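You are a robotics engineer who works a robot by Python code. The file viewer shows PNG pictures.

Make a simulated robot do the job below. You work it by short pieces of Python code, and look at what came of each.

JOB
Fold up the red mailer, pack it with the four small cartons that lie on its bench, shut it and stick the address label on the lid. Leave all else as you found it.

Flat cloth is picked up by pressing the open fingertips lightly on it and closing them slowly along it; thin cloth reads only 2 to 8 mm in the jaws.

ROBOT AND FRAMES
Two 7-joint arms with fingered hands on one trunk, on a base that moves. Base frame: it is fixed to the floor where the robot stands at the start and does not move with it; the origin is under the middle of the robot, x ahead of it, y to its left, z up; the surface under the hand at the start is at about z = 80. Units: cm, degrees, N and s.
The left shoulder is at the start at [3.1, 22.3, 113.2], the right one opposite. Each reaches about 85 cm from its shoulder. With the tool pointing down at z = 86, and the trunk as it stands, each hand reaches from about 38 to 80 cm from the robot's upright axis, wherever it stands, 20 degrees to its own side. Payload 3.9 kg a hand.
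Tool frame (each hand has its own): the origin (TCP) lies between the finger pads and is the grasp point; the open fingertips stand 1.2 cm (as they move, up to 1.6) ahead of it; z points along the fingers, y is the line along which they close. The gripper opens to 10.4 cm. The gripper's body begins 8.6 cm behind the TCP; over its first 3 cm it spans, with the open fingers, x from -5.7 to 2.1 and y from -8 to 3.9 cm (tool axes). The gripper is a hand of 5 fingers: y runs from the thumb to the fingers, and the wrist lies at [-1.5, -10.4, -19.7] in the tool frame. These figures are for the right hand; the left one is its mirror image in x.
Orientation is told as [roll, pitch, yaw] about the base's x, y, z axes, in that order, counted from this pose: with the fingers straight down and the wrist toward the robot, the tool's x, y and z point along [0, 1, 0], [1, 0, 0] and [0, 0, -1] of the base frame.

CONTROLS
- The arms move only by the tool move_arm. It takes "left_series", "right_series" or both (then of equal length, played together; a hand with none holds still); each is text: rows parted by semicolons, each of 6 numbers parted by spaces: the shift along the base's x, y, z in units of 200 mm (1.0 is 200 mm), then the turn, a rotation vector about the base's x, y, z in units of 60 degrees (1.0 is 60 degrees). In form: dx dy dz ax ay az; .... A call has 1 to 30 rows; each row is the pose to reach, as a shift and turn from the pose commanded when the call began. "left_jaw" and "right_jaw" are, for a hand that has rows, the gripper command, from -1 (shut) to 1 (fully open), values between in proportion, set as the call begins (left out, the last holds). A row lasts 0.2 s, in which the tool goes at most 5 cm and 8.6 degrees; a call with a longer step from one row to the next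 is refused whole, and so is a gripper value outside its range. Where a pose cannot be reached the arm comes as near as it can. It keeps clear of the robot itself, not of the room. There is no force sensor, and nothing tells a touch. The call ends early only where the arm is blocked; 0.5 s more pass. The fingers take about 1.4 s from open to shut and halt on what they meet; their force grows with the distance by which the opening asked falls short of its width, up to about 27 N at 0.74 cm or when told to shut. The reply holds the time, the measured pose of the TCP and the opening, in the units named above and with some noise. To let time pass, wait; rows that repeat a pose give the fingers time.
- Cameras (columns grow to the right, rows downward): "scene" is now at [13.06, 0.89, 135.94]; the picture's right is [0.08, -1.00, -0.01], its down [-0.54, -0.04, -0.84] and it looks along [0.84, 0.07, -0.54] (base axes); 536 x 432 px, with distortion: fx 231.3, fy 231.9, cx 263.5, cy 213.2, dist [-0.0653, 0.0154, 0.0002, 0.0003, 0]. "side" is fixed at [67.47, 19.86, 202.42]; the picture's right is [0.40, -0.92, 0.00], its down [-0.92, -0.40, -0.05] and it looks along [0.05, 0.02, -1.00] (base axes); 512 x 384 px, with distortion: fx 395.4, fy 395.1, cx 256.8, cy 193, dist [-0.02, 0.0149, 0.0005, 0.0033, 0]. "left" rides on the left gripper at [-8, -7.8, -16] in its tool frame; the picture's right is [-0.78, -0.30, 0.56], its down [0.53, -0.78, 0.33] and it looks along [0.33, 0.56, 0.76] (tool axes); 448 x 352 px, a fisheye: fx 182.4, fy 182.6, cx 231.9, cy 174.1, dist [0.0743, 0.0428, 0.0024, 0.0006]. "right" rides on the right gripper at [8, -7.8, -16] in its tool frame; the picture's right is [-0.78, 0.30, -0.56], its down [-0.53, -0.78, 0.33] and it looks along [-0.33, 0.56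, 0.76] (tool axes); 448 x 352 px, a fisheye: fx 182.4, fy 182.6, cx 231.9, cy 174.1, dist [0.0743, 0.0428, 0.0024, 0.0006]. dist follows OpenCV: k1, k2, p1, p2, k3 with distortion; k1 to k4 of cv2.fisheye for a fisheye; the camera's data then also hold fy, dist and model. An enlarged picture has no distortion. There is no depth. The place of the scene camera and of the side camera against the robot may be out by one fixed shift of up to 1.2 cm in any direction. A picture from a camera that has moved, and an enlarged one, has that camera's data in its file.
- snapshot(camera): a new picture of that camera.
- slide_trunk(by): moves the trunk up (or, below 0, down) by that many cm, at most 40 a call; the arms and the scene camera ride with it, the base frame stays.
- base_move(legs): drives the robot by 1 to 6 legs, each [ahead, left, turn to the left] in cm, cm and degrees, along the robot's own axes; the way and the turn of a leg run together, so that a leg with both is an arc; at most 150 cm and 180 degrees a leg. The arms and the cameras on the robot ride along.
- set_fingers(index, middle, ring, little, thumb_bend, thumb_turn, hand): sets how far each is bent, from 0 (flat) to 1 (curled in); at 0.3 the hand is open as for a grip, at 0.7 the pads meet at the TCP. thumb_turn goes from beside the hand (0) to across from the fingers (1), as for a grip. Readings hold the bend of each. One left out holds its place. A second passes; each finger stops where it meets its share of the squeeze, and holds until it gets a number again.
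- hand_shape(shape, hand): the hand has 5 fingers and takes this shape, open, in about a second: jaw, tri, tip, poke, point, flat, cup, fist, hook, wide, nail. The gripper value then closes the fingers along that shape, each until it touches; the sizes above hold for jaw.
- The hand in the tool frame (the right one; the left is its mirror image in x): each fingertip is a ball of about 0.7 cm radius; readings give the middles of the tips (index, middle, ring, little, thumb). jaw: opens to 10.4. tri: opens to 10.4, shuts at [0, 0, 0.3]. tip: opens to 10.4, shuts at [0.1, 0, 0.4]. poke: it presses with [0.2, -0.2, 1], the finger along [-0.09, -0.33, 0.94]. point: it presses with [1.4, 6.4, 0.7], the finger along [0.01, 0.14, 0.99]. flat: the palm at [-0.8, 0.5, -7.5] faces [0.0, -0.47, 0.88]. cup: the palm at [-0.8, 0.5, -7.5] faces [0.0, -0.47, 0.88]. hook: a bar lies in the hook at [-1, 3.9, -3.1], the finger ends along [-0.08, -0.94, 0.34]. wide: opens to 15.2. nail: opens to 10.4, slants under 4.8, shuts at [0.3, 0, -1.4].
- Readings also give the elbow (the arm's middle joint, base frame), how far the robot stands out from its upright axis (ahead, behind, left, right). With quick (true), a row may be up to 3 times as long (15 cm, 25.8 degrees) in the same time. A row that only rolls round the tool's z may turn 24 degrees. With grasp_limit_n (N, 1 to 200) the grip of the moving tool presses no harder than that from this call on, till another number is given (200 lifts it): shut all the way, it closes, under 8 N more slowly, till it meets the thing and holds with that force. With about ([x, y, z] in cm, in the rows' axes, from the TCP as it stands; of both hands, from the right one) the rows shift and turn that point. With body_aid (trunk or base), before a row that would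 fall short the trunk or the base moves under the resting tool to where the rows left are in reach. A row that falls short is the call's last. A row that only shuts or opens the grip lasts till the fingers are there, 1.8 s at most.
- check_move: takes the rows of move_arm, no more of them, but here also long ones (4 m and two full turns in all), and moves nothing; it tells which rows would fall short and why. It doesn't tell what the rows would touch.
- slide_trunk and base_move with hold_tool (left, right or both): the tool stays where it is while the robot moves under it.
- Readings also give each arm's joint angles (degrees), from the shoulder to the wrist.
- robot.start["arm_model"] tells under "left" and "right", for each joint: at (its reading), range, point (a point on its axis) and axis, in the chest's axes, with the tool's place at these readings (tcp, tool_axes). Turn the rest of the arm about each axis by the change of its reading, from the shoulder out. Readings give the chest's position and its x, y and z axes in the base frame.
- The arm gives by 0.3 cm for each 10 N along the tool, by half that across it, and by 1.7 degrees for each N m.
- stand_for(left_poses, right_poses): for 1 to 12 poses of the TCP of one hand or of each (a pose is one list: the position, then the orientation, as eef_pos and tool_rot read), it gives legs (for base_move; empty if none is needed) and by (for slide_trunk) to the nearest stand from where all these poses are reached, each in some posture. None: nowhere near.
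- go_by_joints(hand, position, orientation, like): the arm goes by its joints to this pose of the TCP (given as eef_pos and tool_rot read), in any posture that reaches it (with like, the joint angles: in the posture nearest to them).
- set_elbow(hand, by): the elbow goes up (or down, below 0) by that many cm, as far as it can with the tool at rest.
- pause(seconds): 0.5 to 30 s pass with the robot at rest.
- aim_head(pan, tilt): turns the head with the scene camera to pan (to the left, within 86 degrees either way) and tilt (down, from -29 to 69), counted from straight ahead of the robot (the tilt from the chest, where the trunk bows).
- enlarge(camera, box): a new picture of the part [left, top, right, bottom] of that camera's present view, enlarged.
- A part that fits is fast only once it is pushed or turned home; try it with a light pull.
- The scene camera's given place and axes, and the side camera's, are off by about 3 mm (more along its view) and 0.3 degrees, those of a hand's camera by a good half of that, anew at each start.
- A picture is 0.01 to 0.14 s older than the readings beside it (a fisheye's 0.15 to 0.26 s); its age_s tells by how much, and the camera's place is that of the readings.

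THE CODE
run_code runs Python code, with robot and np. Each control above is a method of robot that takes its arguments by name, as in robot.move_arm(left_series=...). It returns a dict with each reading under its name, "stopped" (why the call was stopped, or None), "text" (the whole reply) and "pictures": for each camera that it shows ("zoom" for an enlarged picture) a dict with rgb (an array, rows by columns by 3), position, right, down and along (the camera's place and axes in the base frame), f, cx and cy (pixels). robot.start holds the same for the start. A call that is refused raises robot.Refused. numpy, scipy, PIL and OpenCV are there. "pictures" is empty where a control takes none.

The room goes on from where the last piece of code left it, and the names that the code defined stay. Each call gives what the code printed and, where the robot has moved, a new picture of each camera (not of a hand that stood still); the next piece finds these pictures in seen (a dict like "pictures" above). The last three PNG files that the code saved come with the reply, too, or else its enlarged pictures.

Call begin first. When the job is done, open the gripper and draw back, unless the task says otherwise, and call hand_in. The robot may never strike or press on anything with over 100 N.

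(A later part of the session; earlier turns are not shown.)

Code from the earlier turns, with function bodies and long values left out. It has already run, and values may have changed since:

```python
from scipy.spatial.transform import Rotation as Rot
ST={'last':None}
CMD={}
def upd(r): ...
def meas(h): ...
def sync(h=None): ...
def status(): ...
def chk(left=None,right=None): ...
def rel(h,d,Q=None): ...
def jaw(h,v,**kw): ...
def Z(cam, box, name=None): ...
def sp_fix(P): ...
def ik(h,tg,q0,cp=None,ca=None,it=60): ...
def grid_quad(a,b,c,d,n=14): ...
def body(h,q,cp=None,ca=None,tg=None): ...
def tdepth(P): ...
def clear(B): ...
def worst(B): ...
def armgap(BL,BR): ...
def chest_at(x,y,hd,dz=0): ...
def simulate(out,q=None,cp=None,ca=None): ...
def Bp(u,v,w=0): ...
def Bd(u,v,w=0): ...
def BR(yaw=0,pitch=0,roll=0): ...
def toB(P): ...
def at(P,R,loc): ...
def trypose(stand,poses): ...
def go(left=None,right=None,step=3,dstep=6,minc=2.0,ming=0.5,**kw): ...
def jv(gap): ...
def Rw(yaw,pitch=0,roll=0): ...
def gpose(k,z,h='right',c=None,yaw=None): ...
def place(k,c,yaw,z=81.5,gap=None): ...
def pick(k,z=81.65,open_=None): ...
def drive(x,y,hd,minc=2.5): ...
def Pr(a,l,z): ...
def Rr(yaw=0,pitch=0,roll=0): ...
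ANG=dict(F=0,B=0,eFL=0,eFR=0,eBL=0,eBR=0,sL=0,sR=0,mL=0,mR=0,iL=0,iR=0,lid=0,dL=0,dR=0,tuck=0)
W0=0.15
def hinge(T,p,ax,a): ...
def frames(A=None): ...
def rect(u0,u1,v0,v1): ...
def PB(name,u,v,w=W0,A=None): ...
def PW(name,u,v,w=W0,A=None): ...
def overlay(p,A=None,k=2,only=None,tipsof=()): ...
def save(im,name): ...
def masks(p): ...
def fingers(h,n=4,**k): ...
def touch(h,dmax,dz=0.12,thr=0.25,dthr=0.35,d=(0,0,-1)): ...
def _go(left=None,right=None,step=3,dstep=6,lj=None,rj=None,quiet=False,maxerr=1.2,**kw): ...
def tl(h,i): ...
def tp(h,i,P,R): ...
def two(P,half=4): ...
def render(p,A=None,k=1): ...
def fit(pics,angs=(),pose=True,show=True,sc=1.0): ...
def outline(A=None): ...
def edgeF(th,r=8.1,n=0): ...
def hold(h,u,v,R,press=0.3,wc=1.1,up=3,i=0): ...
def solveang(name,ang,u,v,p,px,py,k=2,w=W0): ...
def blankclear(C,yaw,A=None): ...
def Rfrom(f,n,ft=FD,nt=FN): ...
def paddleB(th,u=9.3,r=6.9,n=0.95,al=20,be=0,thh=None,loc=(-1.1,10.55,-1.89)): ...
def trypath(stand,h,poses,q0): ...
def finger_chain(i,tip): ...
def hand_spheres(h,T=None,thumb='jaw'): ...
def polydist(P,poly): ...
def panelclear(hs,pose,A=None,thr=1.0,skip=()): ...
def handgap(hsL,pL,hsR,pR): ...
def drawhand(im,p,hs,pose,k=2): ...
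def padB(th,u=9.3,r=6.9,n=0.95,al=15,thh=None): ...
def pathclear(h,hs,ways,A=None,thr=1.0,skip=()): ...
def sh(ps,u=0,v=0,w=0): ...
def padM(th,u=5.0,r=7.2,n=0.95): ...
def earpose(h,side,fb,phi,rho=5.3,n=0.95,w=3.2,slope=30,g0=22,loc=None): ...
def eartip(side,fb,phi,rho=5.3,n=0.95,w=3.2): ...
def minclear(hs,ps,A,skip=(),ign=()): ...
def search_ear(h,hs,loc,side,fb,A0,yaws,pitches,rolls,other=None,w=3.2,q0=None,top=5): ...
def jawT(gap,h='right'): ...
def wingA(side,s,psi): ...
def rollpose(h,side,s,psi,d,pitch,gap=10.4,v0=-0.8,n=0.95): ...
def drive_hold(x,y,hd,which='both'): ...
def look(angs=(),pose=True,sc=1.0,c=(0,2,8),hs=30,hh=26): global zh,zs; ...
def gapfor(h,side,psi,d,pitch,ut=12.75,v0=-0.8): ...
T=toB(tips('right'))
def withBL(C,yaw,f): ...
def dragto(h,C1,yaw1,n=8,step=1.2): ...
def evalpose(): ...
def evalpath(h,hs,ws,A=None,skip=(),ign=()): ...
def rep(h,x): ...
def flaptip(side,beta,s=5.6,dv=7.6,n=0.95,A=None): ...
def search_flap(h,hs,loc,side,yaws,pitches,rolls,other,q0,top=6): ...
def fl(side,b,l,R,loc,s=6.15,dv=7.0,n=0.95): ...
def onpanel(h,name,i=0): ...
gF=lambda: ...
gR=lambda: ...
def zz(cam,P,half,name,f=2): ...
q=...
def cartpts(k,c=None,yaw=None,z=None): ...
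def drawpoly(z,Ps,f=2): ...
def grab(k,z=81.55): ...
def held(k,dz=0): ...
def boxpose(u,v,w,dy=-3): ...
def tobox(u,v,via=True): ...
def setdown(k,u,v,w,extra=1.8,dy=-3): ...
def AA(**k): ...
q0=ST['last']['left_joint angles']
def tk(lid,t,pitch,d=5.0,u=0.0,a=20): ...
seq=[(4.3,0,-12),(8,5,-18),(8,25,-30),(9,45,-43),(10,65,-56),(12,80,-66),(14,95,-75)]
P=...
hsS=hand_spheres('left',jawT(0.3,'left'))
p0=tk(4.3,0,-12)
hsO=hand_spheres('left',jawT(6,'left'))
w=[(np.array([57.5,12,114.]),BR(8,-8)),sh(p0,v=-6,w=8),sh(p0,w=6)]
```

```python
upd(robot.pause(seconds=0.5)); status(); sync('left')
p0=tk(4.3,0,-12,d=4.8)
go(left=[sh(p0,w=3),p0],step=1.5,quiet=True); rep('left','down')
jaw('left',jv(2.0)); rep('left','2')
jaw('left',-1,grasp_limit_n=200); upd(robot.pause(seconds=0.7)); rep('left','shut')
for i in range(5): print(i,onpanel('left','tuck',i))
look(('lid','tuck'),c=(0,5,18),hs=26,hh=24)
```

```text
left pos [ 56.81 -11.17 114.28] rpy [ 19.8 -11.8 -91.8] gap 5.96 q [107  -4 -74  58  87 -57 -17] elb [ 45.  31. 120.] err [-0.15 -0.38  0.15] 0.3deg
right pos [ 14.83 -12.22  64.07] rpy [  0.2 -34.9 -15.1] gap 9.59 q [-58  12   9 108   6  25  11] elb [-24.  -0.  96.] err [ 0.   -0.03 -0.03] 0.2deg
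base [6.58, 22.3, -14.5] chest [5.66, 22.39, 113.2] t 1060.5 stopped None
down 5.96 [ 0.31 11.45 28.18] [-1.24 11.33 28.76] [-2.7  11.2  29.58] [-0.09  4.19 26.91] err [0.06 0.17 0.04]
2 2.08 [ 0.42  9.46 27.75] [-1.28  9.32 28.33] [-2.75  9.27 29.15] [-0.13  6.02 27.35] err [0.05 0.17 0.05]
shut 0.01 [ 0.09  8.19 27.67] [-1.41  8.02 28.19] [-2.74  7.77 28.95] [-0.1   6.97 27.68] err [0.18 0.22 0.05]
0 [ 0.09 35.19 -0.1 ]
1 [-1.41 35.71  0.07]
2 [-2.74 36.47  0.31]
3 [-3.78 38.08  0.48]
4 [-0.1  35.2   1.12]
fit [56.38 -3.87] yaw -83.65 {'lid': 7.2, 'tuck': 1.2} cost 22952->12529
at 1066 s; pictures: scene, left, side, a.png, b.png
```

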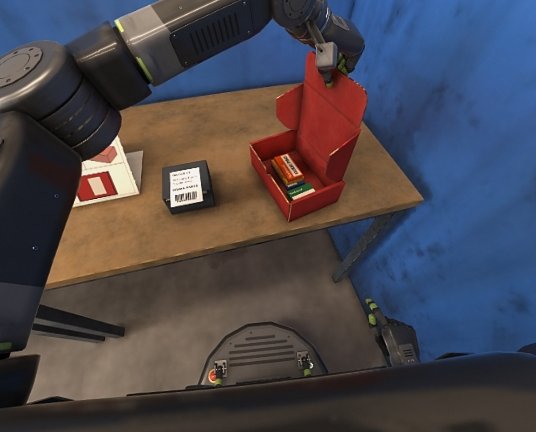

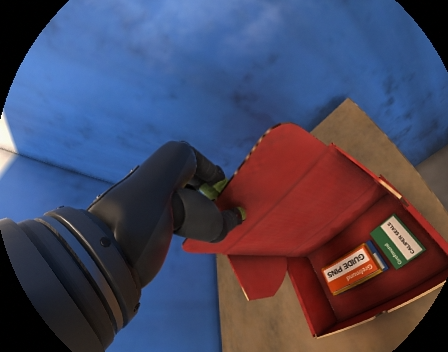

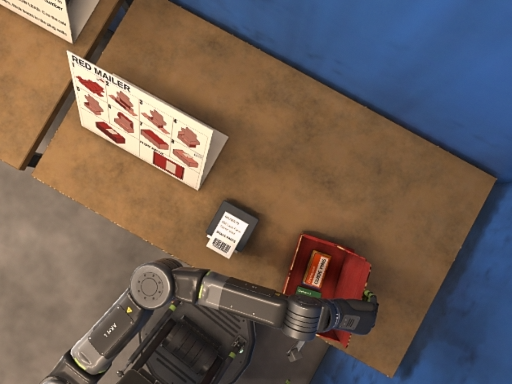

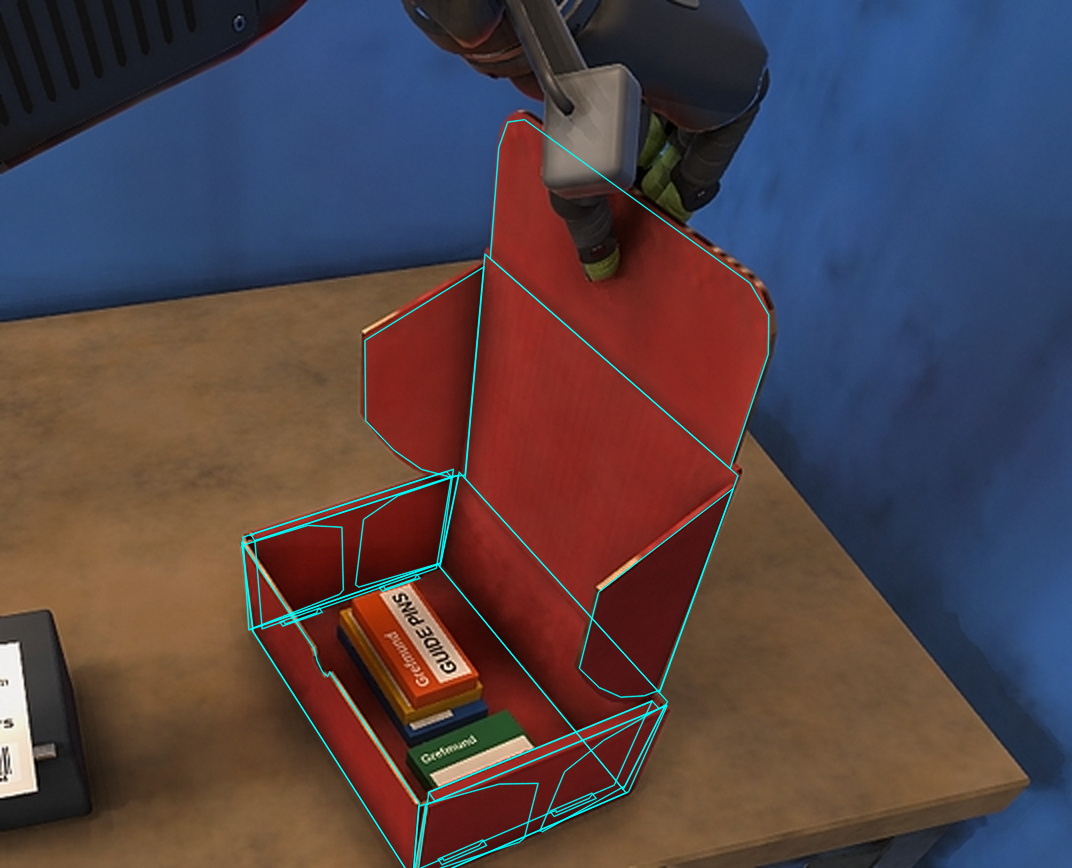

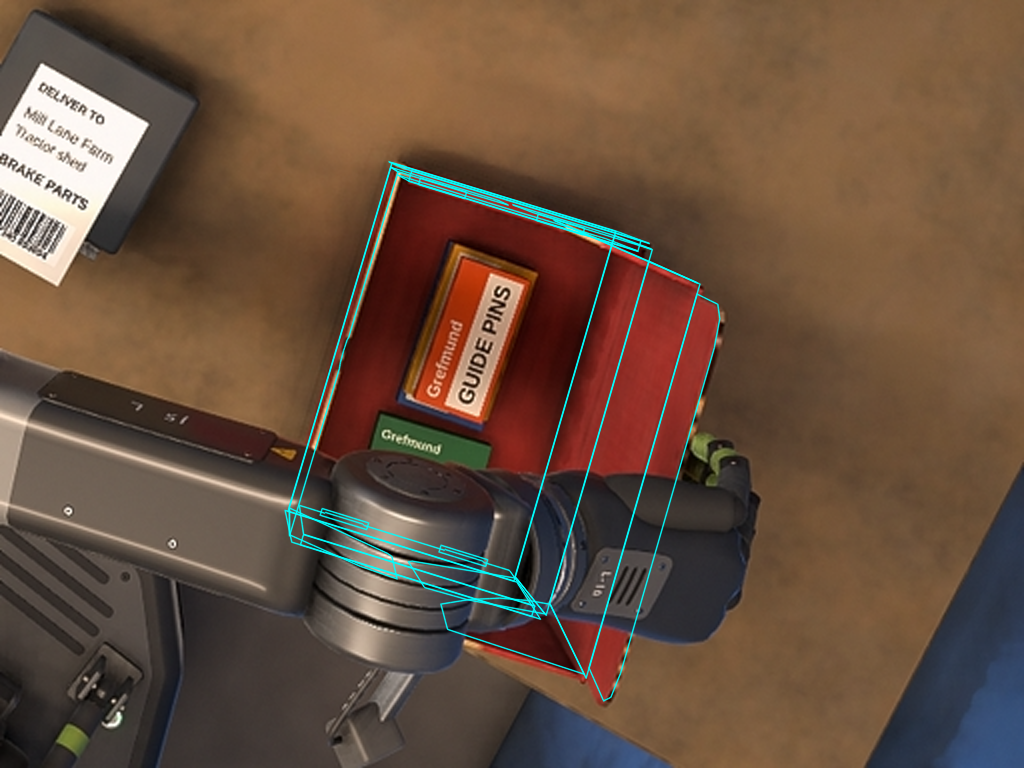

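```python
print([round(float(tdepth(Bp(u,v))),1) for u,v in [(11.8,-7.65),(11.8,7.65)]])
for i in range(5): print(i,onpanel('left','tuck',i))
T=np.array(ST['last']['left_fingertips']); LOC=(T[0]+T[4])/2
pc=CMD['left'][0]+CMD['left'][1]@LOC; Tt=frames()['tuck']; q=(toB(pc)-Tt[:3,3])@Tt[:3,:3]; print(LOC,q)
Rp0=CMD['left'][1].copy(); U0,D0=q[0],q[1]
def tk2(lid,t,dp):
    return at(PW('tuck',U0,D0,W0,AA(lid=lid,tuck=t)),BR(0,dp)@BR(0,0).T@Rp0,LOC)
w=[tk2(9,4,-5),tk2(9,12,-10),tk2(9,24,-17),tk2(9,36,-24)]
for x in w: print(toB(x[0]))
go(left=w,step=0.6,dstep=3)
rep('left','')
ANG.update(lid=9,tuck=34)
look(('lid','tuck'),c=(0,5,18),hs=26,hh=24)
```

```text
Traceback (most recent call last):
  File "code180", line 2, in <module>
    print([round(float(tdepth(Bp(u,v))),1) for u,v in [(11.8,-7.65),(11.8,7.65)]])
                       ~~~~~~^^^^^^^^^
  File "code20", line 36, in tdepth
    def tdepth(P): return (P[:,0]-38.6)*0.996-(P[:,1]+38.6)*0.092
                           ~^^^^^
IndexError: too many indices for array: array is 1-dimensional, but 2 were indexed
at 1066 s; pictures: none, as the robot has not moved
```

```python
print(tdepth(np.array([Bp(u,v) for u,v in [(11.8,-7.65),(11.8,7.65)]])))
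for i in range(5): print(i,onpanel('left','tuck',i))
T=np.array(ST['last']['left_fingertips']); LOC=(T[0]+T[4])/2
pc=CMD['left'][0]+CMD['left'][1]@LOC; Tt=frames()['tuck']; q=(toB(pc)-Tt[:3,3])@Tt[:3,:3]; print(LOC,q)
Rp0=CMD['left'][1].copy(); U0,D0=q[0],q[1]
def tk2(lid,t,dp):
    return at(PW('tuck',U0,D0,W0,AA(lid=lid,tuck=t)),BR(0,dp)@BR(0,0).T@Rp0,LOC)
w=[tk2(9,4,-5),tk2(9,12,-10),tk2(9,24,-17),tk2(9,36,-24)]
for x in w: print(toB(x[0]))
go(left=w,step=0.6,dstep=3)
rep('left','')
ANG.update(lid=9,tuck=34)
look(('lid','tuck'),c=(0,5,18),hs=26,hh=24)
```

```text
[1.41 4.5 ]
0 [ 0.23 35.2  -0.29]
1 [-1.28 35.71 -0.39]
2 [-2.63 36.47 -0.4 ]
3 [-3.69 38.08 -0.51]
4 [-0.14 35.31  0.88]
[-0.24 -0.13  0.21] [ 0.24 35.19  0.1 ]
[ 0.1   6.04 27.85]
[ 0.1   5.4  27.71]
[ 0.1   4.49 27.34]
[ 0.1   3.68 26.78]
plan {'left': (18.8, 'disp', 'elbow')} {'left': 0} (38.6, 'up1', 'up1') {'left': array([ 90,  16, -79,  89,  57, -27,   8])}
left pos [ 56.59  -7.27 107.27] rpy [ 24.5 -35.9 -94.2] gap 0.01 q [ 90  16 -79  90  57 -27   8] elb [ 48.  42. 111.] err [-0.1   0.27  0.49] 0.3deg
right pos [ 14.86 -12.18  64.12] rpy [  0.1 -34.9 -15.1] gap 9.59 q [-57  12   9 107   5  25  10] elb [-24.  -0.  96.] err [0.03 0.01 0.02] 0.3deg
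base [6.58, 22.3, -14.5] chest [5.59, 22.33, 113.63] t 1068.9 stopped None
  clearance left (19.3, 'disp', 'elbow')
 0.01 [ 0.67  3.99 27.18] [-1.    3.82 27.7 ] [-2.46  3.4  28.35] [-0.06  2.88 26.67] err [-0.1   0.27  0.49]
fit [56.19 -4.24] yaw -82.32 {'lid': 16.0, 'tuck': 10.9} cost 16377->10982
at 1069 s; pictures: scene, left, side, a.png, b.png
```

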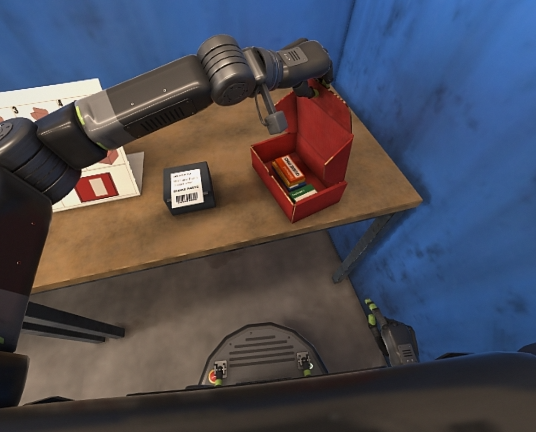

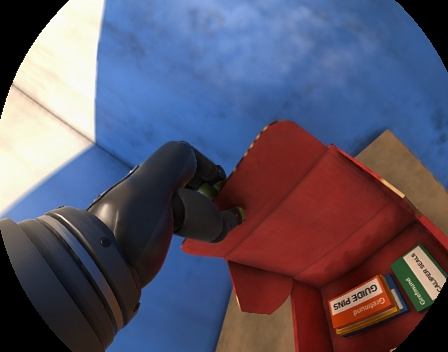

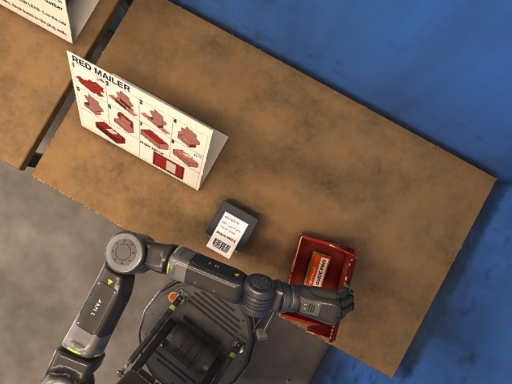

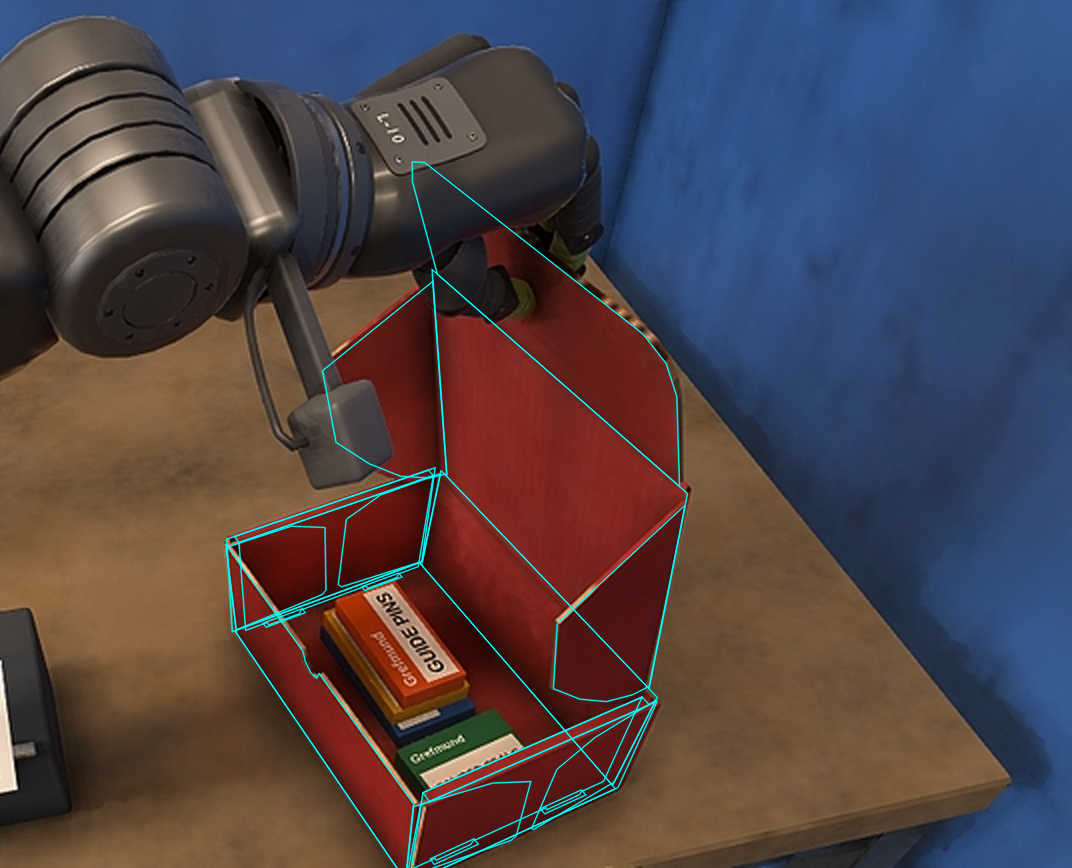

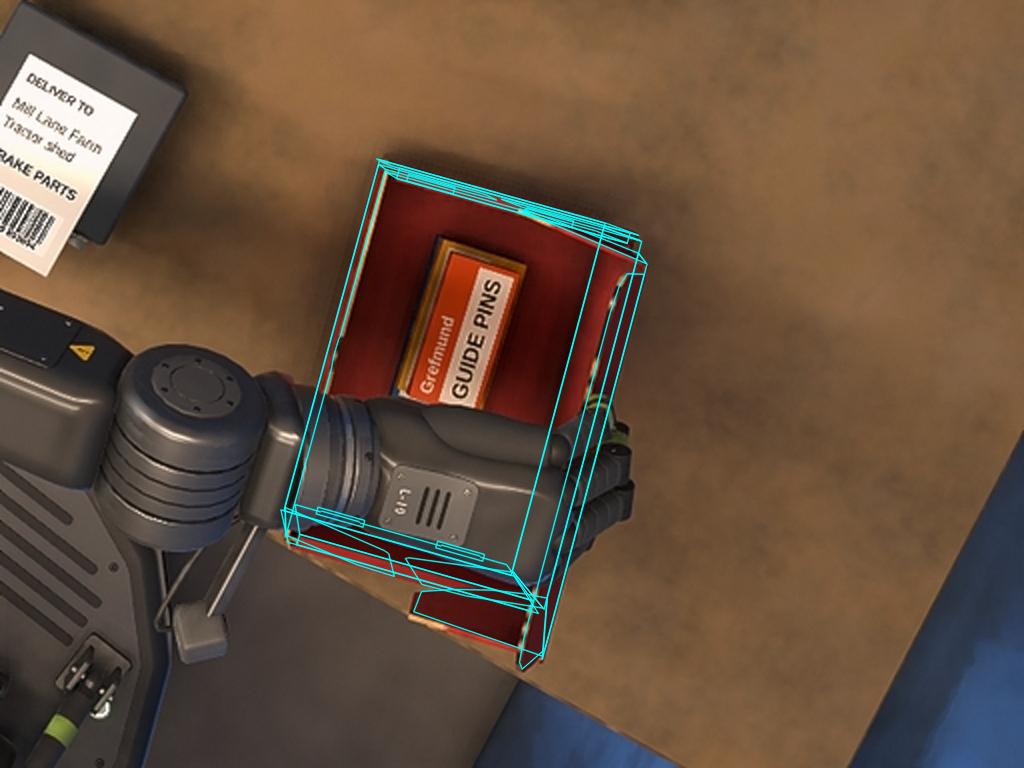

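```python
for i in range(5): print(i,onpanel('left','tuck',i))
print(ST['last']['left_fingertips'],ST['last']['left_bend'])
print(PB('lid',0,30.65),PB('B',0,15.75))
z=zz('left',PW('tuck',3,33),10,'c.png')
z=zz('scene',PW('tuck',5,32),10,'a.png')
```

```text
0 [ 0.52 35.19 -0.43]
1 [-1.15 35.72 -0.51]
2 [-2.62 36.47 -0.41]
3 [-3.56 38.14 -0.45]
4 [-0.23 35.16  0.78]
[[-0.54, 0.49, 0.27], [1.21, 0.41, 0.3], [2.83, 0.24, 0.02], [4.27, 0.49, -1.22], [0.05, -0.8, 0.2]] [0.71, 0.71, 0.71, 0.71, 0.69, 1.0]
[ 0.    4.92 22.78] [0.   8.15 8.23]
at 1069 s; pictures: c.png, a.png
```

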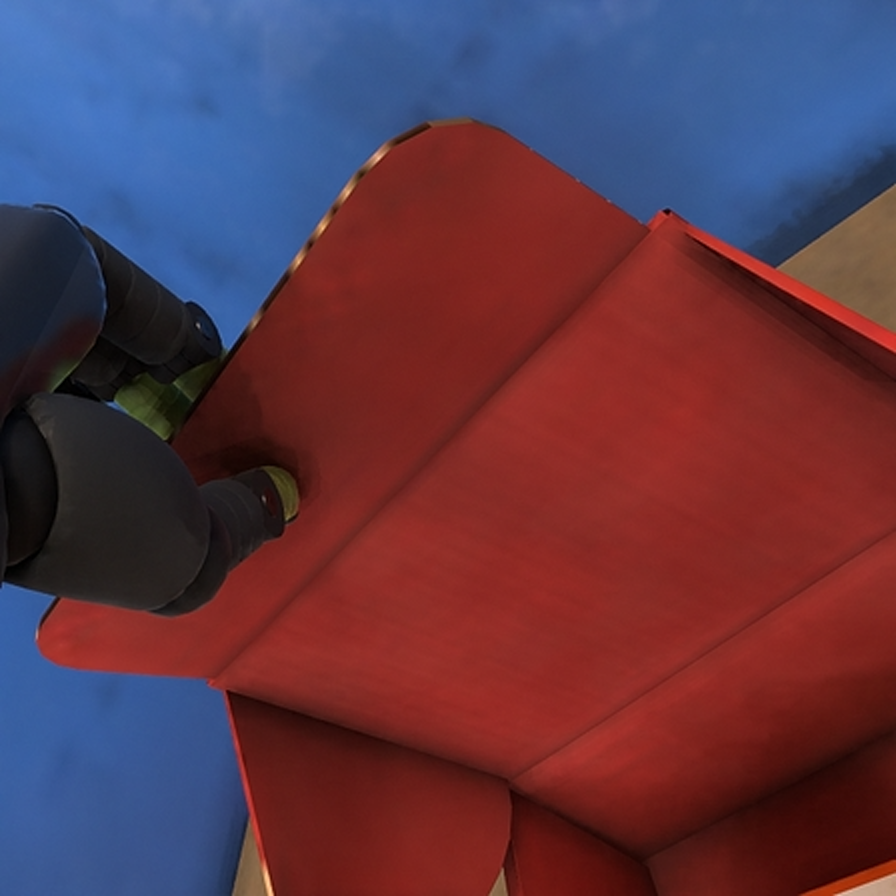

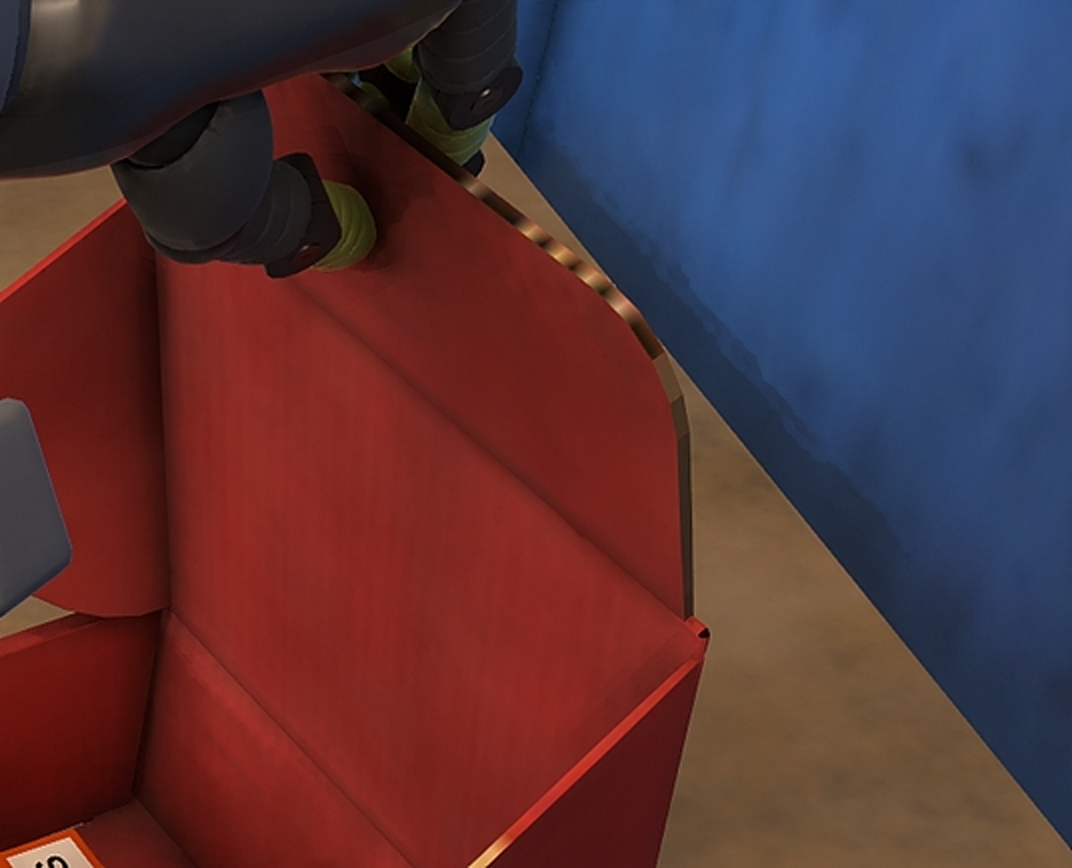

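```python
def solve_lt(h='left',loc=None,d=None):
    from scipy.optimize import least_squares
    p,R=meas(h); T=np.array(ST['last'][h+'_fingertips']); P=toB(p+R@((T[0]+T[4])/2))
    f=lambda x:(PB('tuck',0,D0,W0,AA(lid=x[0],tuck=x[1]))-P)[1:]
    return least_squares(f,[12,40]).x
for s in [(11,42,-27),(11,50,-31),(11,58,-36)]:
    go(left=tk2(*s),step=0.5,dstep=3,quiet=True)
    print(s,'err',meas('left')[0]-CMD['left'][0],'est',solve_lt(),ST['last']['left_elbow'])
x=solve_lt(); ANG.update(lid=x[0],tuck=x[1])
look(('lid','tuck'),c=(0,5,18),hs=26,hh=24)
for i in range(5): print(i,onpanel('left','tuck',i))
```

```text
(11, 42, -27) err [0.14 0.51 0.72] est [17.61 14.62] [47.74, 43.09, 109.02]
(11, 50, -31) err [-0.09  0.36  0.9 ] est [16.16 25.43] [47.09, 43.99, 106.25]
(11, 58, -36) err [-0.11  0.4   1.08] est [15.82 33.1 ] [46.48, 44.65, 103.3]
fit [56.   -4.45] yaw -81.09 {'lid': 18.6, 'tuck': 24.5} cost 13268->10869
0 [ 0.49 34.96 -0.42]
1 [-1.18 35.49 -0.58]
2 [-2.51 36.26 -0.58]
3 [-3.56 37.9  -0.56]
4 [-0.19 34.98  0.63]
at 1072 s; pictures: scene, left, side, a.png, b.png
```

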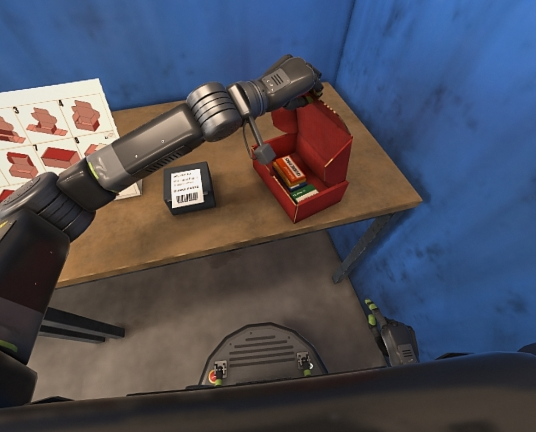

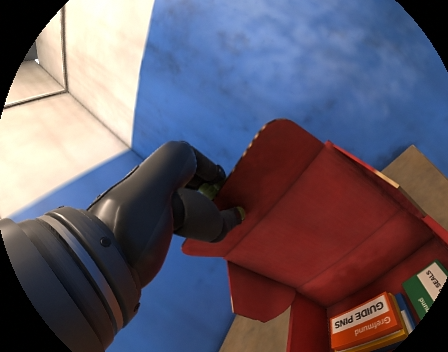

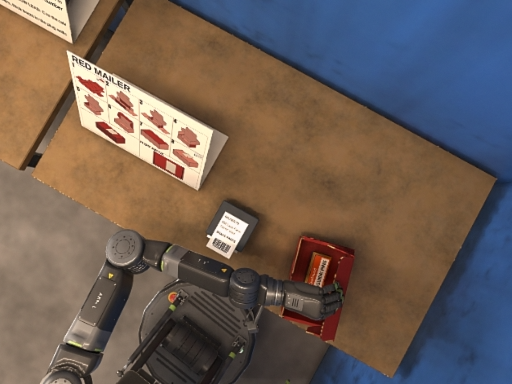

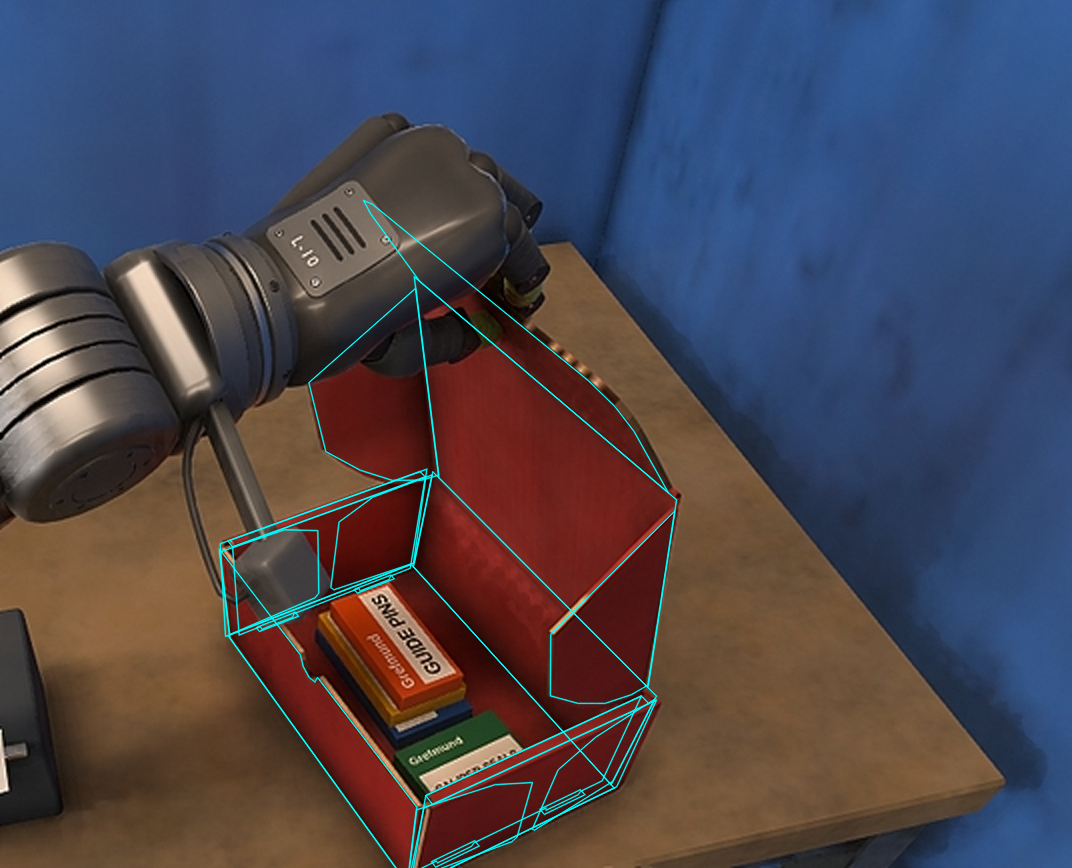

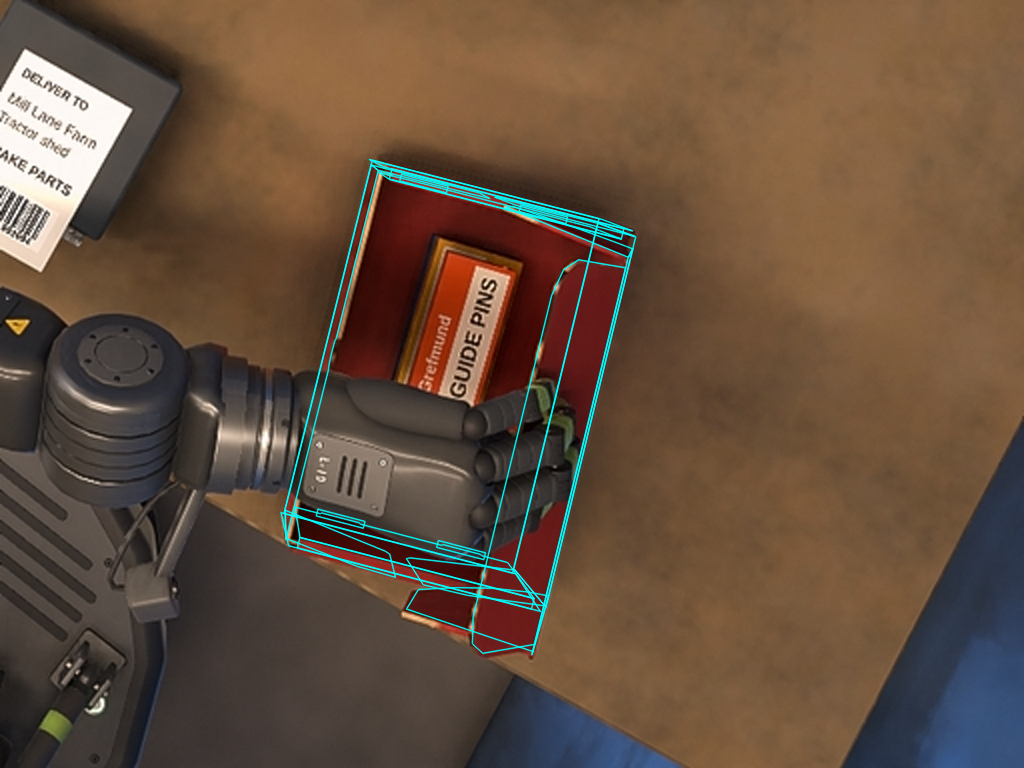

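```python
status(); print(ST['last']['left_fingertips'])
for k in range(2):
    m0=meas('left')[0].copy()
    go(left=rel('left',(0,0.1,0.3)),step=0.5,quiet=True,maxerr=2)
    print('moved',meas('left')[0]-m0,'err',meas('left')[0]-CMD['left'][0],ST['last']['chest position'])
print(ST['last']['text'])
```

```text
left pos [ 56.25  -5.81 106.28] rpy [ 29.6 -47.7 -97.3] gap 0.01 q [ 74  20 -69  96  38 -20  14] elb [ 46.  45. 103.] err [-0.11  0.4   1.08] 0.9deg
right pos [ 14.78 -12.15  64.12] rpy [  0.2 -35.  -15. ] gap 9.59 q [-57  12   9 107   5  25  10] elb [-24.  -0.  96.] err [-0.05  0.04  0.02] 0.1deg
base [6.58, 22.3, -14.5] chest [5.49, 22.41, 113.69] t 1071.4 stopped None
[[-0.54, 0.49, 0.27], [1.21, 0.41, 0.3], [2.71, 0.29, -0.03], [4.23, 0.33, -1.25], [-0.03, -0.65, 0.23]]
moved [ 0.02 -0.04  0.03] err [-0.09  0.26  0.81] [5.51, 22.37, 113.68]
moved [0.09 0.04 0.05] err [0.   0.2  0.56] [5.52, 22.35, 113.68]
time: 1072.7
left_eef_pos: [56.36, -5.81, 106.36]
left_tool_rot: [28.8, -47.6, -97.1]
left_finger_gap: 0.01
left_shape: jaw
left_bend: [0.71, 0.71, 0.71, 0.72, 0.69, 1.0]
left_fingertips: [[-0.54, 0.49, 0.27], [1.21, 0.41, 0.3], [2.71, 0.29, -0.03], [4.23, 0.33, -1.25], [-0.03, -0.65, 0.23]]
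left_joint angles: [75.1, 19.7, -69.7, 95.8, 39.2, -19.4, 13.6]
left_elbow: [46.21, 44.78, 103.59]
right_eef_pos: [14.79, -12.18, 64.11]
right_tool_rot: [0.2, -35.0, -15.1]
right_finger_gap: 9.59
right_shape: point
right_bend: [0.29, 1.0, 1.0, 1.0, 0.98, 0.87]
right_fingertips: [[1.39, 6.23, -0.05], [-0.93, -0.72, -5.69], [-2.52, -0.96, -6.34], [-3.72, -0.98, -6.67], [1.83, 3.12, -2.72]]
right_joint angles: [-57.1, 12.4, 8.9, 106.9, 5.4, 25.0, 10.5]
right_elbow: [-24.17, -0.46, 96.07]
left joints allow a turn about the tool's z of: [130.0, -60.0]
trunk travel left (down, up): [-24.9, 14.2]
robot x, y, heading: [6.58, 22.3, -14.5]
stands out: [58.9, 39.5, 38.5, 37.5]
chest position: [5.52, 22.35, 113.68]
chest axes: [[0.9661, -0.2477, -0.0723], [0.2483, 0.9687, 0.0001], [0.07, -0.018, 0.9974]]
head pan, tilt: [-5.0, 52.0]
at 1073 s; pictures: scene, side
```

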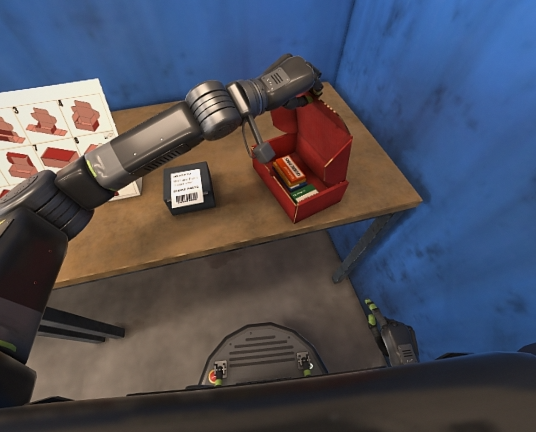

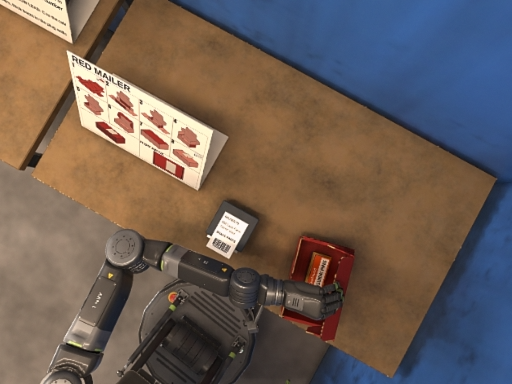

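```python
def pinchnow():
    p,R=meas('left'); T=np.array(ST['last']['left_fingertips']); return p+R@((T[0]+T[4])/2)
Tt=frames()['tuck']; q=(toB(pinchnow())-Tt[:3,3])@Tt[:3,:3]; print(q); U0,D0=q[0],q[1]
def stepfold(l0,t0,l1,t1,dp,extra=(0,0,0)):
    p,R=CMD['left']; c=p+R@LOC
    c=c+PW('tuck',U0,D0,W0,AA(lid=l1,tuck=t1))-PW('tuck',U0,D0,W0,AA(lid=l0,tuck=t0))+Bd(*extra)
    go(left=at(c,BR(0,dp)@BR(0,0).T@R,LOC),step=0.5,dstep=3,quiet=True,maxerr=1.6)
    e=meas('left')[0]-CMD['left'][0]
    print((l1,t1),'err',e,'est',solve_lt(),'elb',ST['last']['left_elbow'],'q',np.round(ST['last']['left_joint angles']),worst(body('left',ST['last']['left_joint angles'])))
    return np.linalg.norm(e)
print(solve_lt())
t=25
for k in range(3):
    e=stepfold(18.6,t,19,t+9,-6); t+=9
    if e>1.15: break
x=solve_lt(); ANG.update(lid=x[0],tuck=x[1])
look(('lid','tuck'),c=(0,5,18),hs=26,hh=24)
for i in range(5): print(i,onpanel('left','tuck',i))
```

```text
[ 0.04 35.02  0.04]
[18.63 22.96]
(19, 34) err [-0.08  0.47  0.76] est [21.67 22.08] elb [44.72, 45.0, 100.0] q [ 68.  20. -65.  97.  33. -14.  13.] (11.3, 'disp', 'fa0')
(19, 43) err [-0.15  0.48  0.74] est [21.41 34.  ] elb [43.31, 45.5, 96.65] q [ 61.  20. -61.  97.  28.  -9.  12.] (9.1, 'disp', 'fa0')
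(19, 52) err [-0.03  0.32  0.81] est [20.75 44.64] elb [41.24, 44.8, 93.86] q [ 54.  18. -57.  96.  25.  -2.  10.] (7.0, 'disp', 'fa1')
fit [55.99 -4.33] yaw -81.83 {'lid': 19.4, 'tuck': 42.7} cost 10738->10509
0 [ 0.39 35.13  0.08]
1 [-1.19 35.65 -0.02]
2 [-2.61 36.45  0.05]
3 [-3.56 38.2   0.12]
4 [-0.28 35.17  1.13]
at 1075 s; pictures: scene, left, side, a.png, b.png
```

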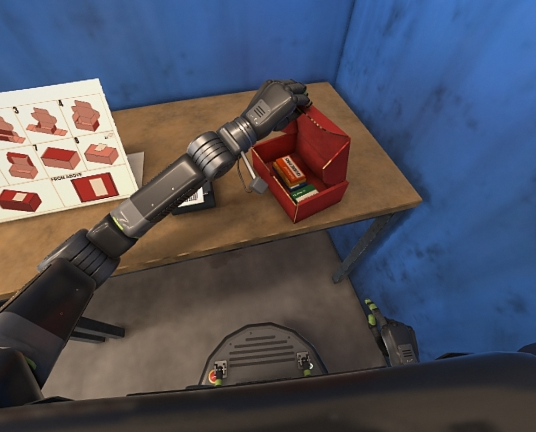

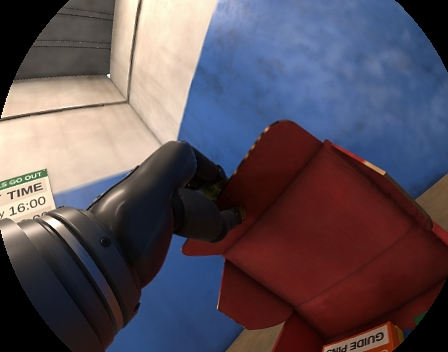

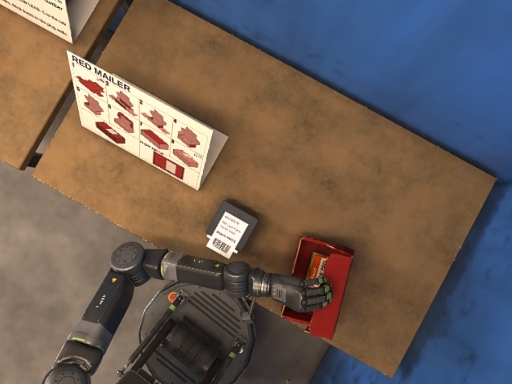

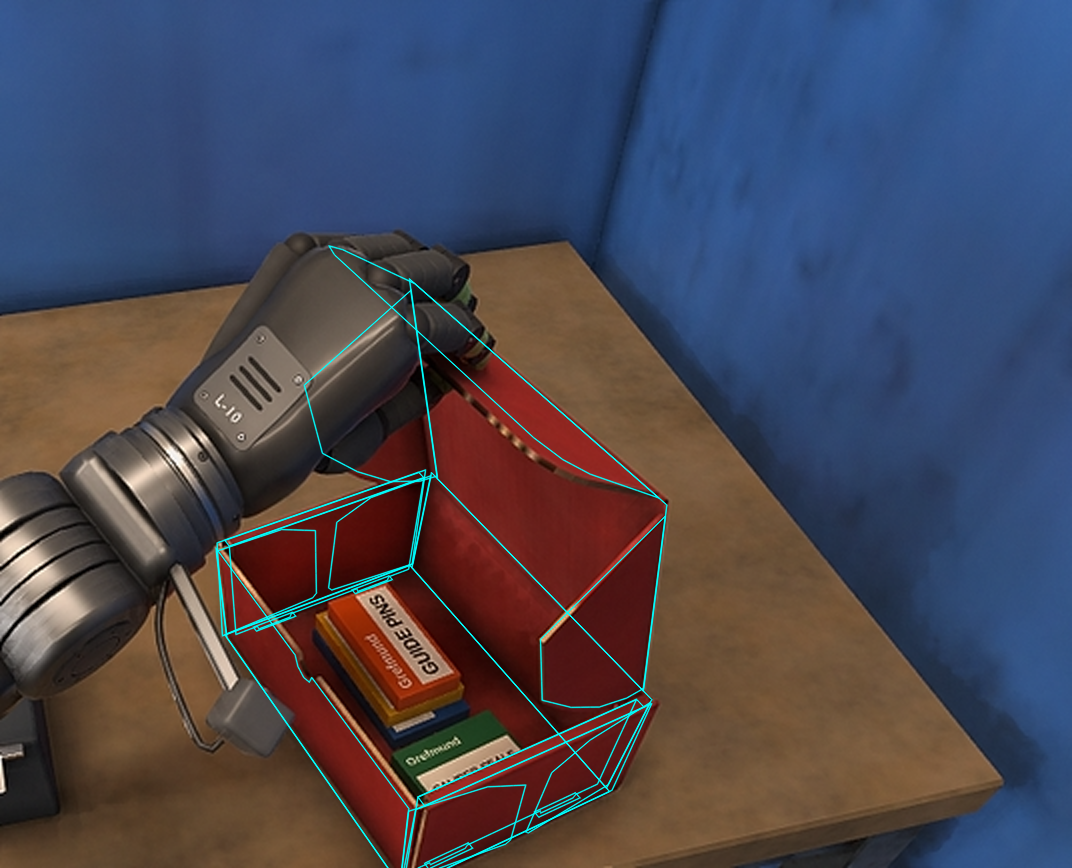

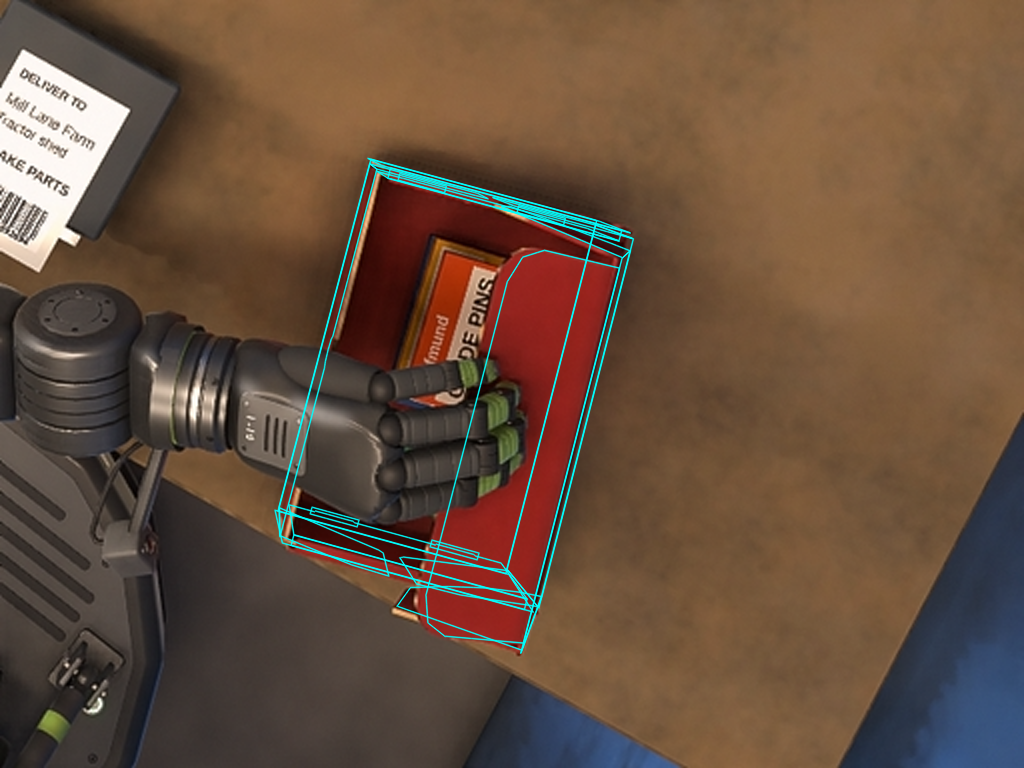

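```python
m0=meas('left')[0].copy()
r=upd(robot.set_elbow(hand='left',by=7)); status(); print('moved',meas('left')[0]-m0, worst(body('left',ST['last']['left_joint angles'])))
ANG.update(lid=20,tuck=52)
look(('lid','tuck'),c=(0,5,18),hs=26,hh=24)
for i in range(5): print(i,onpanel('left','tuck',i))
```

```text
left pos [ 56.18  -4.11 104.61] rpy [  40.1  -64.6 -106.5] gap 0.04 q [ 70  24 -78  96 -77 -16 127] elb [ 45.  47. 101.] err [0.08 0.27 0.66] 0.5deg
right pos [ 14.78 -12.16  64.09] rpy [  0.2 -35.  -15.1] gap 9.59 q [-57  12   9 107   5  25  10] elb [-24.  -0.  96.] err [-0.05  0.03 -0.01] 0.2deg
base [6.58, 22.3, -14.5] chest [5.51, 22.37, 113.67] t 1077.6 stopped None
moved [ 0.11 -0.05 -0.15] (9.0, 'disp', 'wrist')
fit [56.04 -4.4 ] yaw -82.09 {'lid': 19.1, 'tuck': 56.1} cost 10786->10330
0 [ 0.33 35.03 -0.74]
1 [-1.18 35.5  -0.99]
2 [-2.68 36.31 -1.06]
3 [-3.7  38.   -1.46]
4 [-0.23 35.31  0.39]
at 1078 s; pictures: scene, side, a.png, b.png
```

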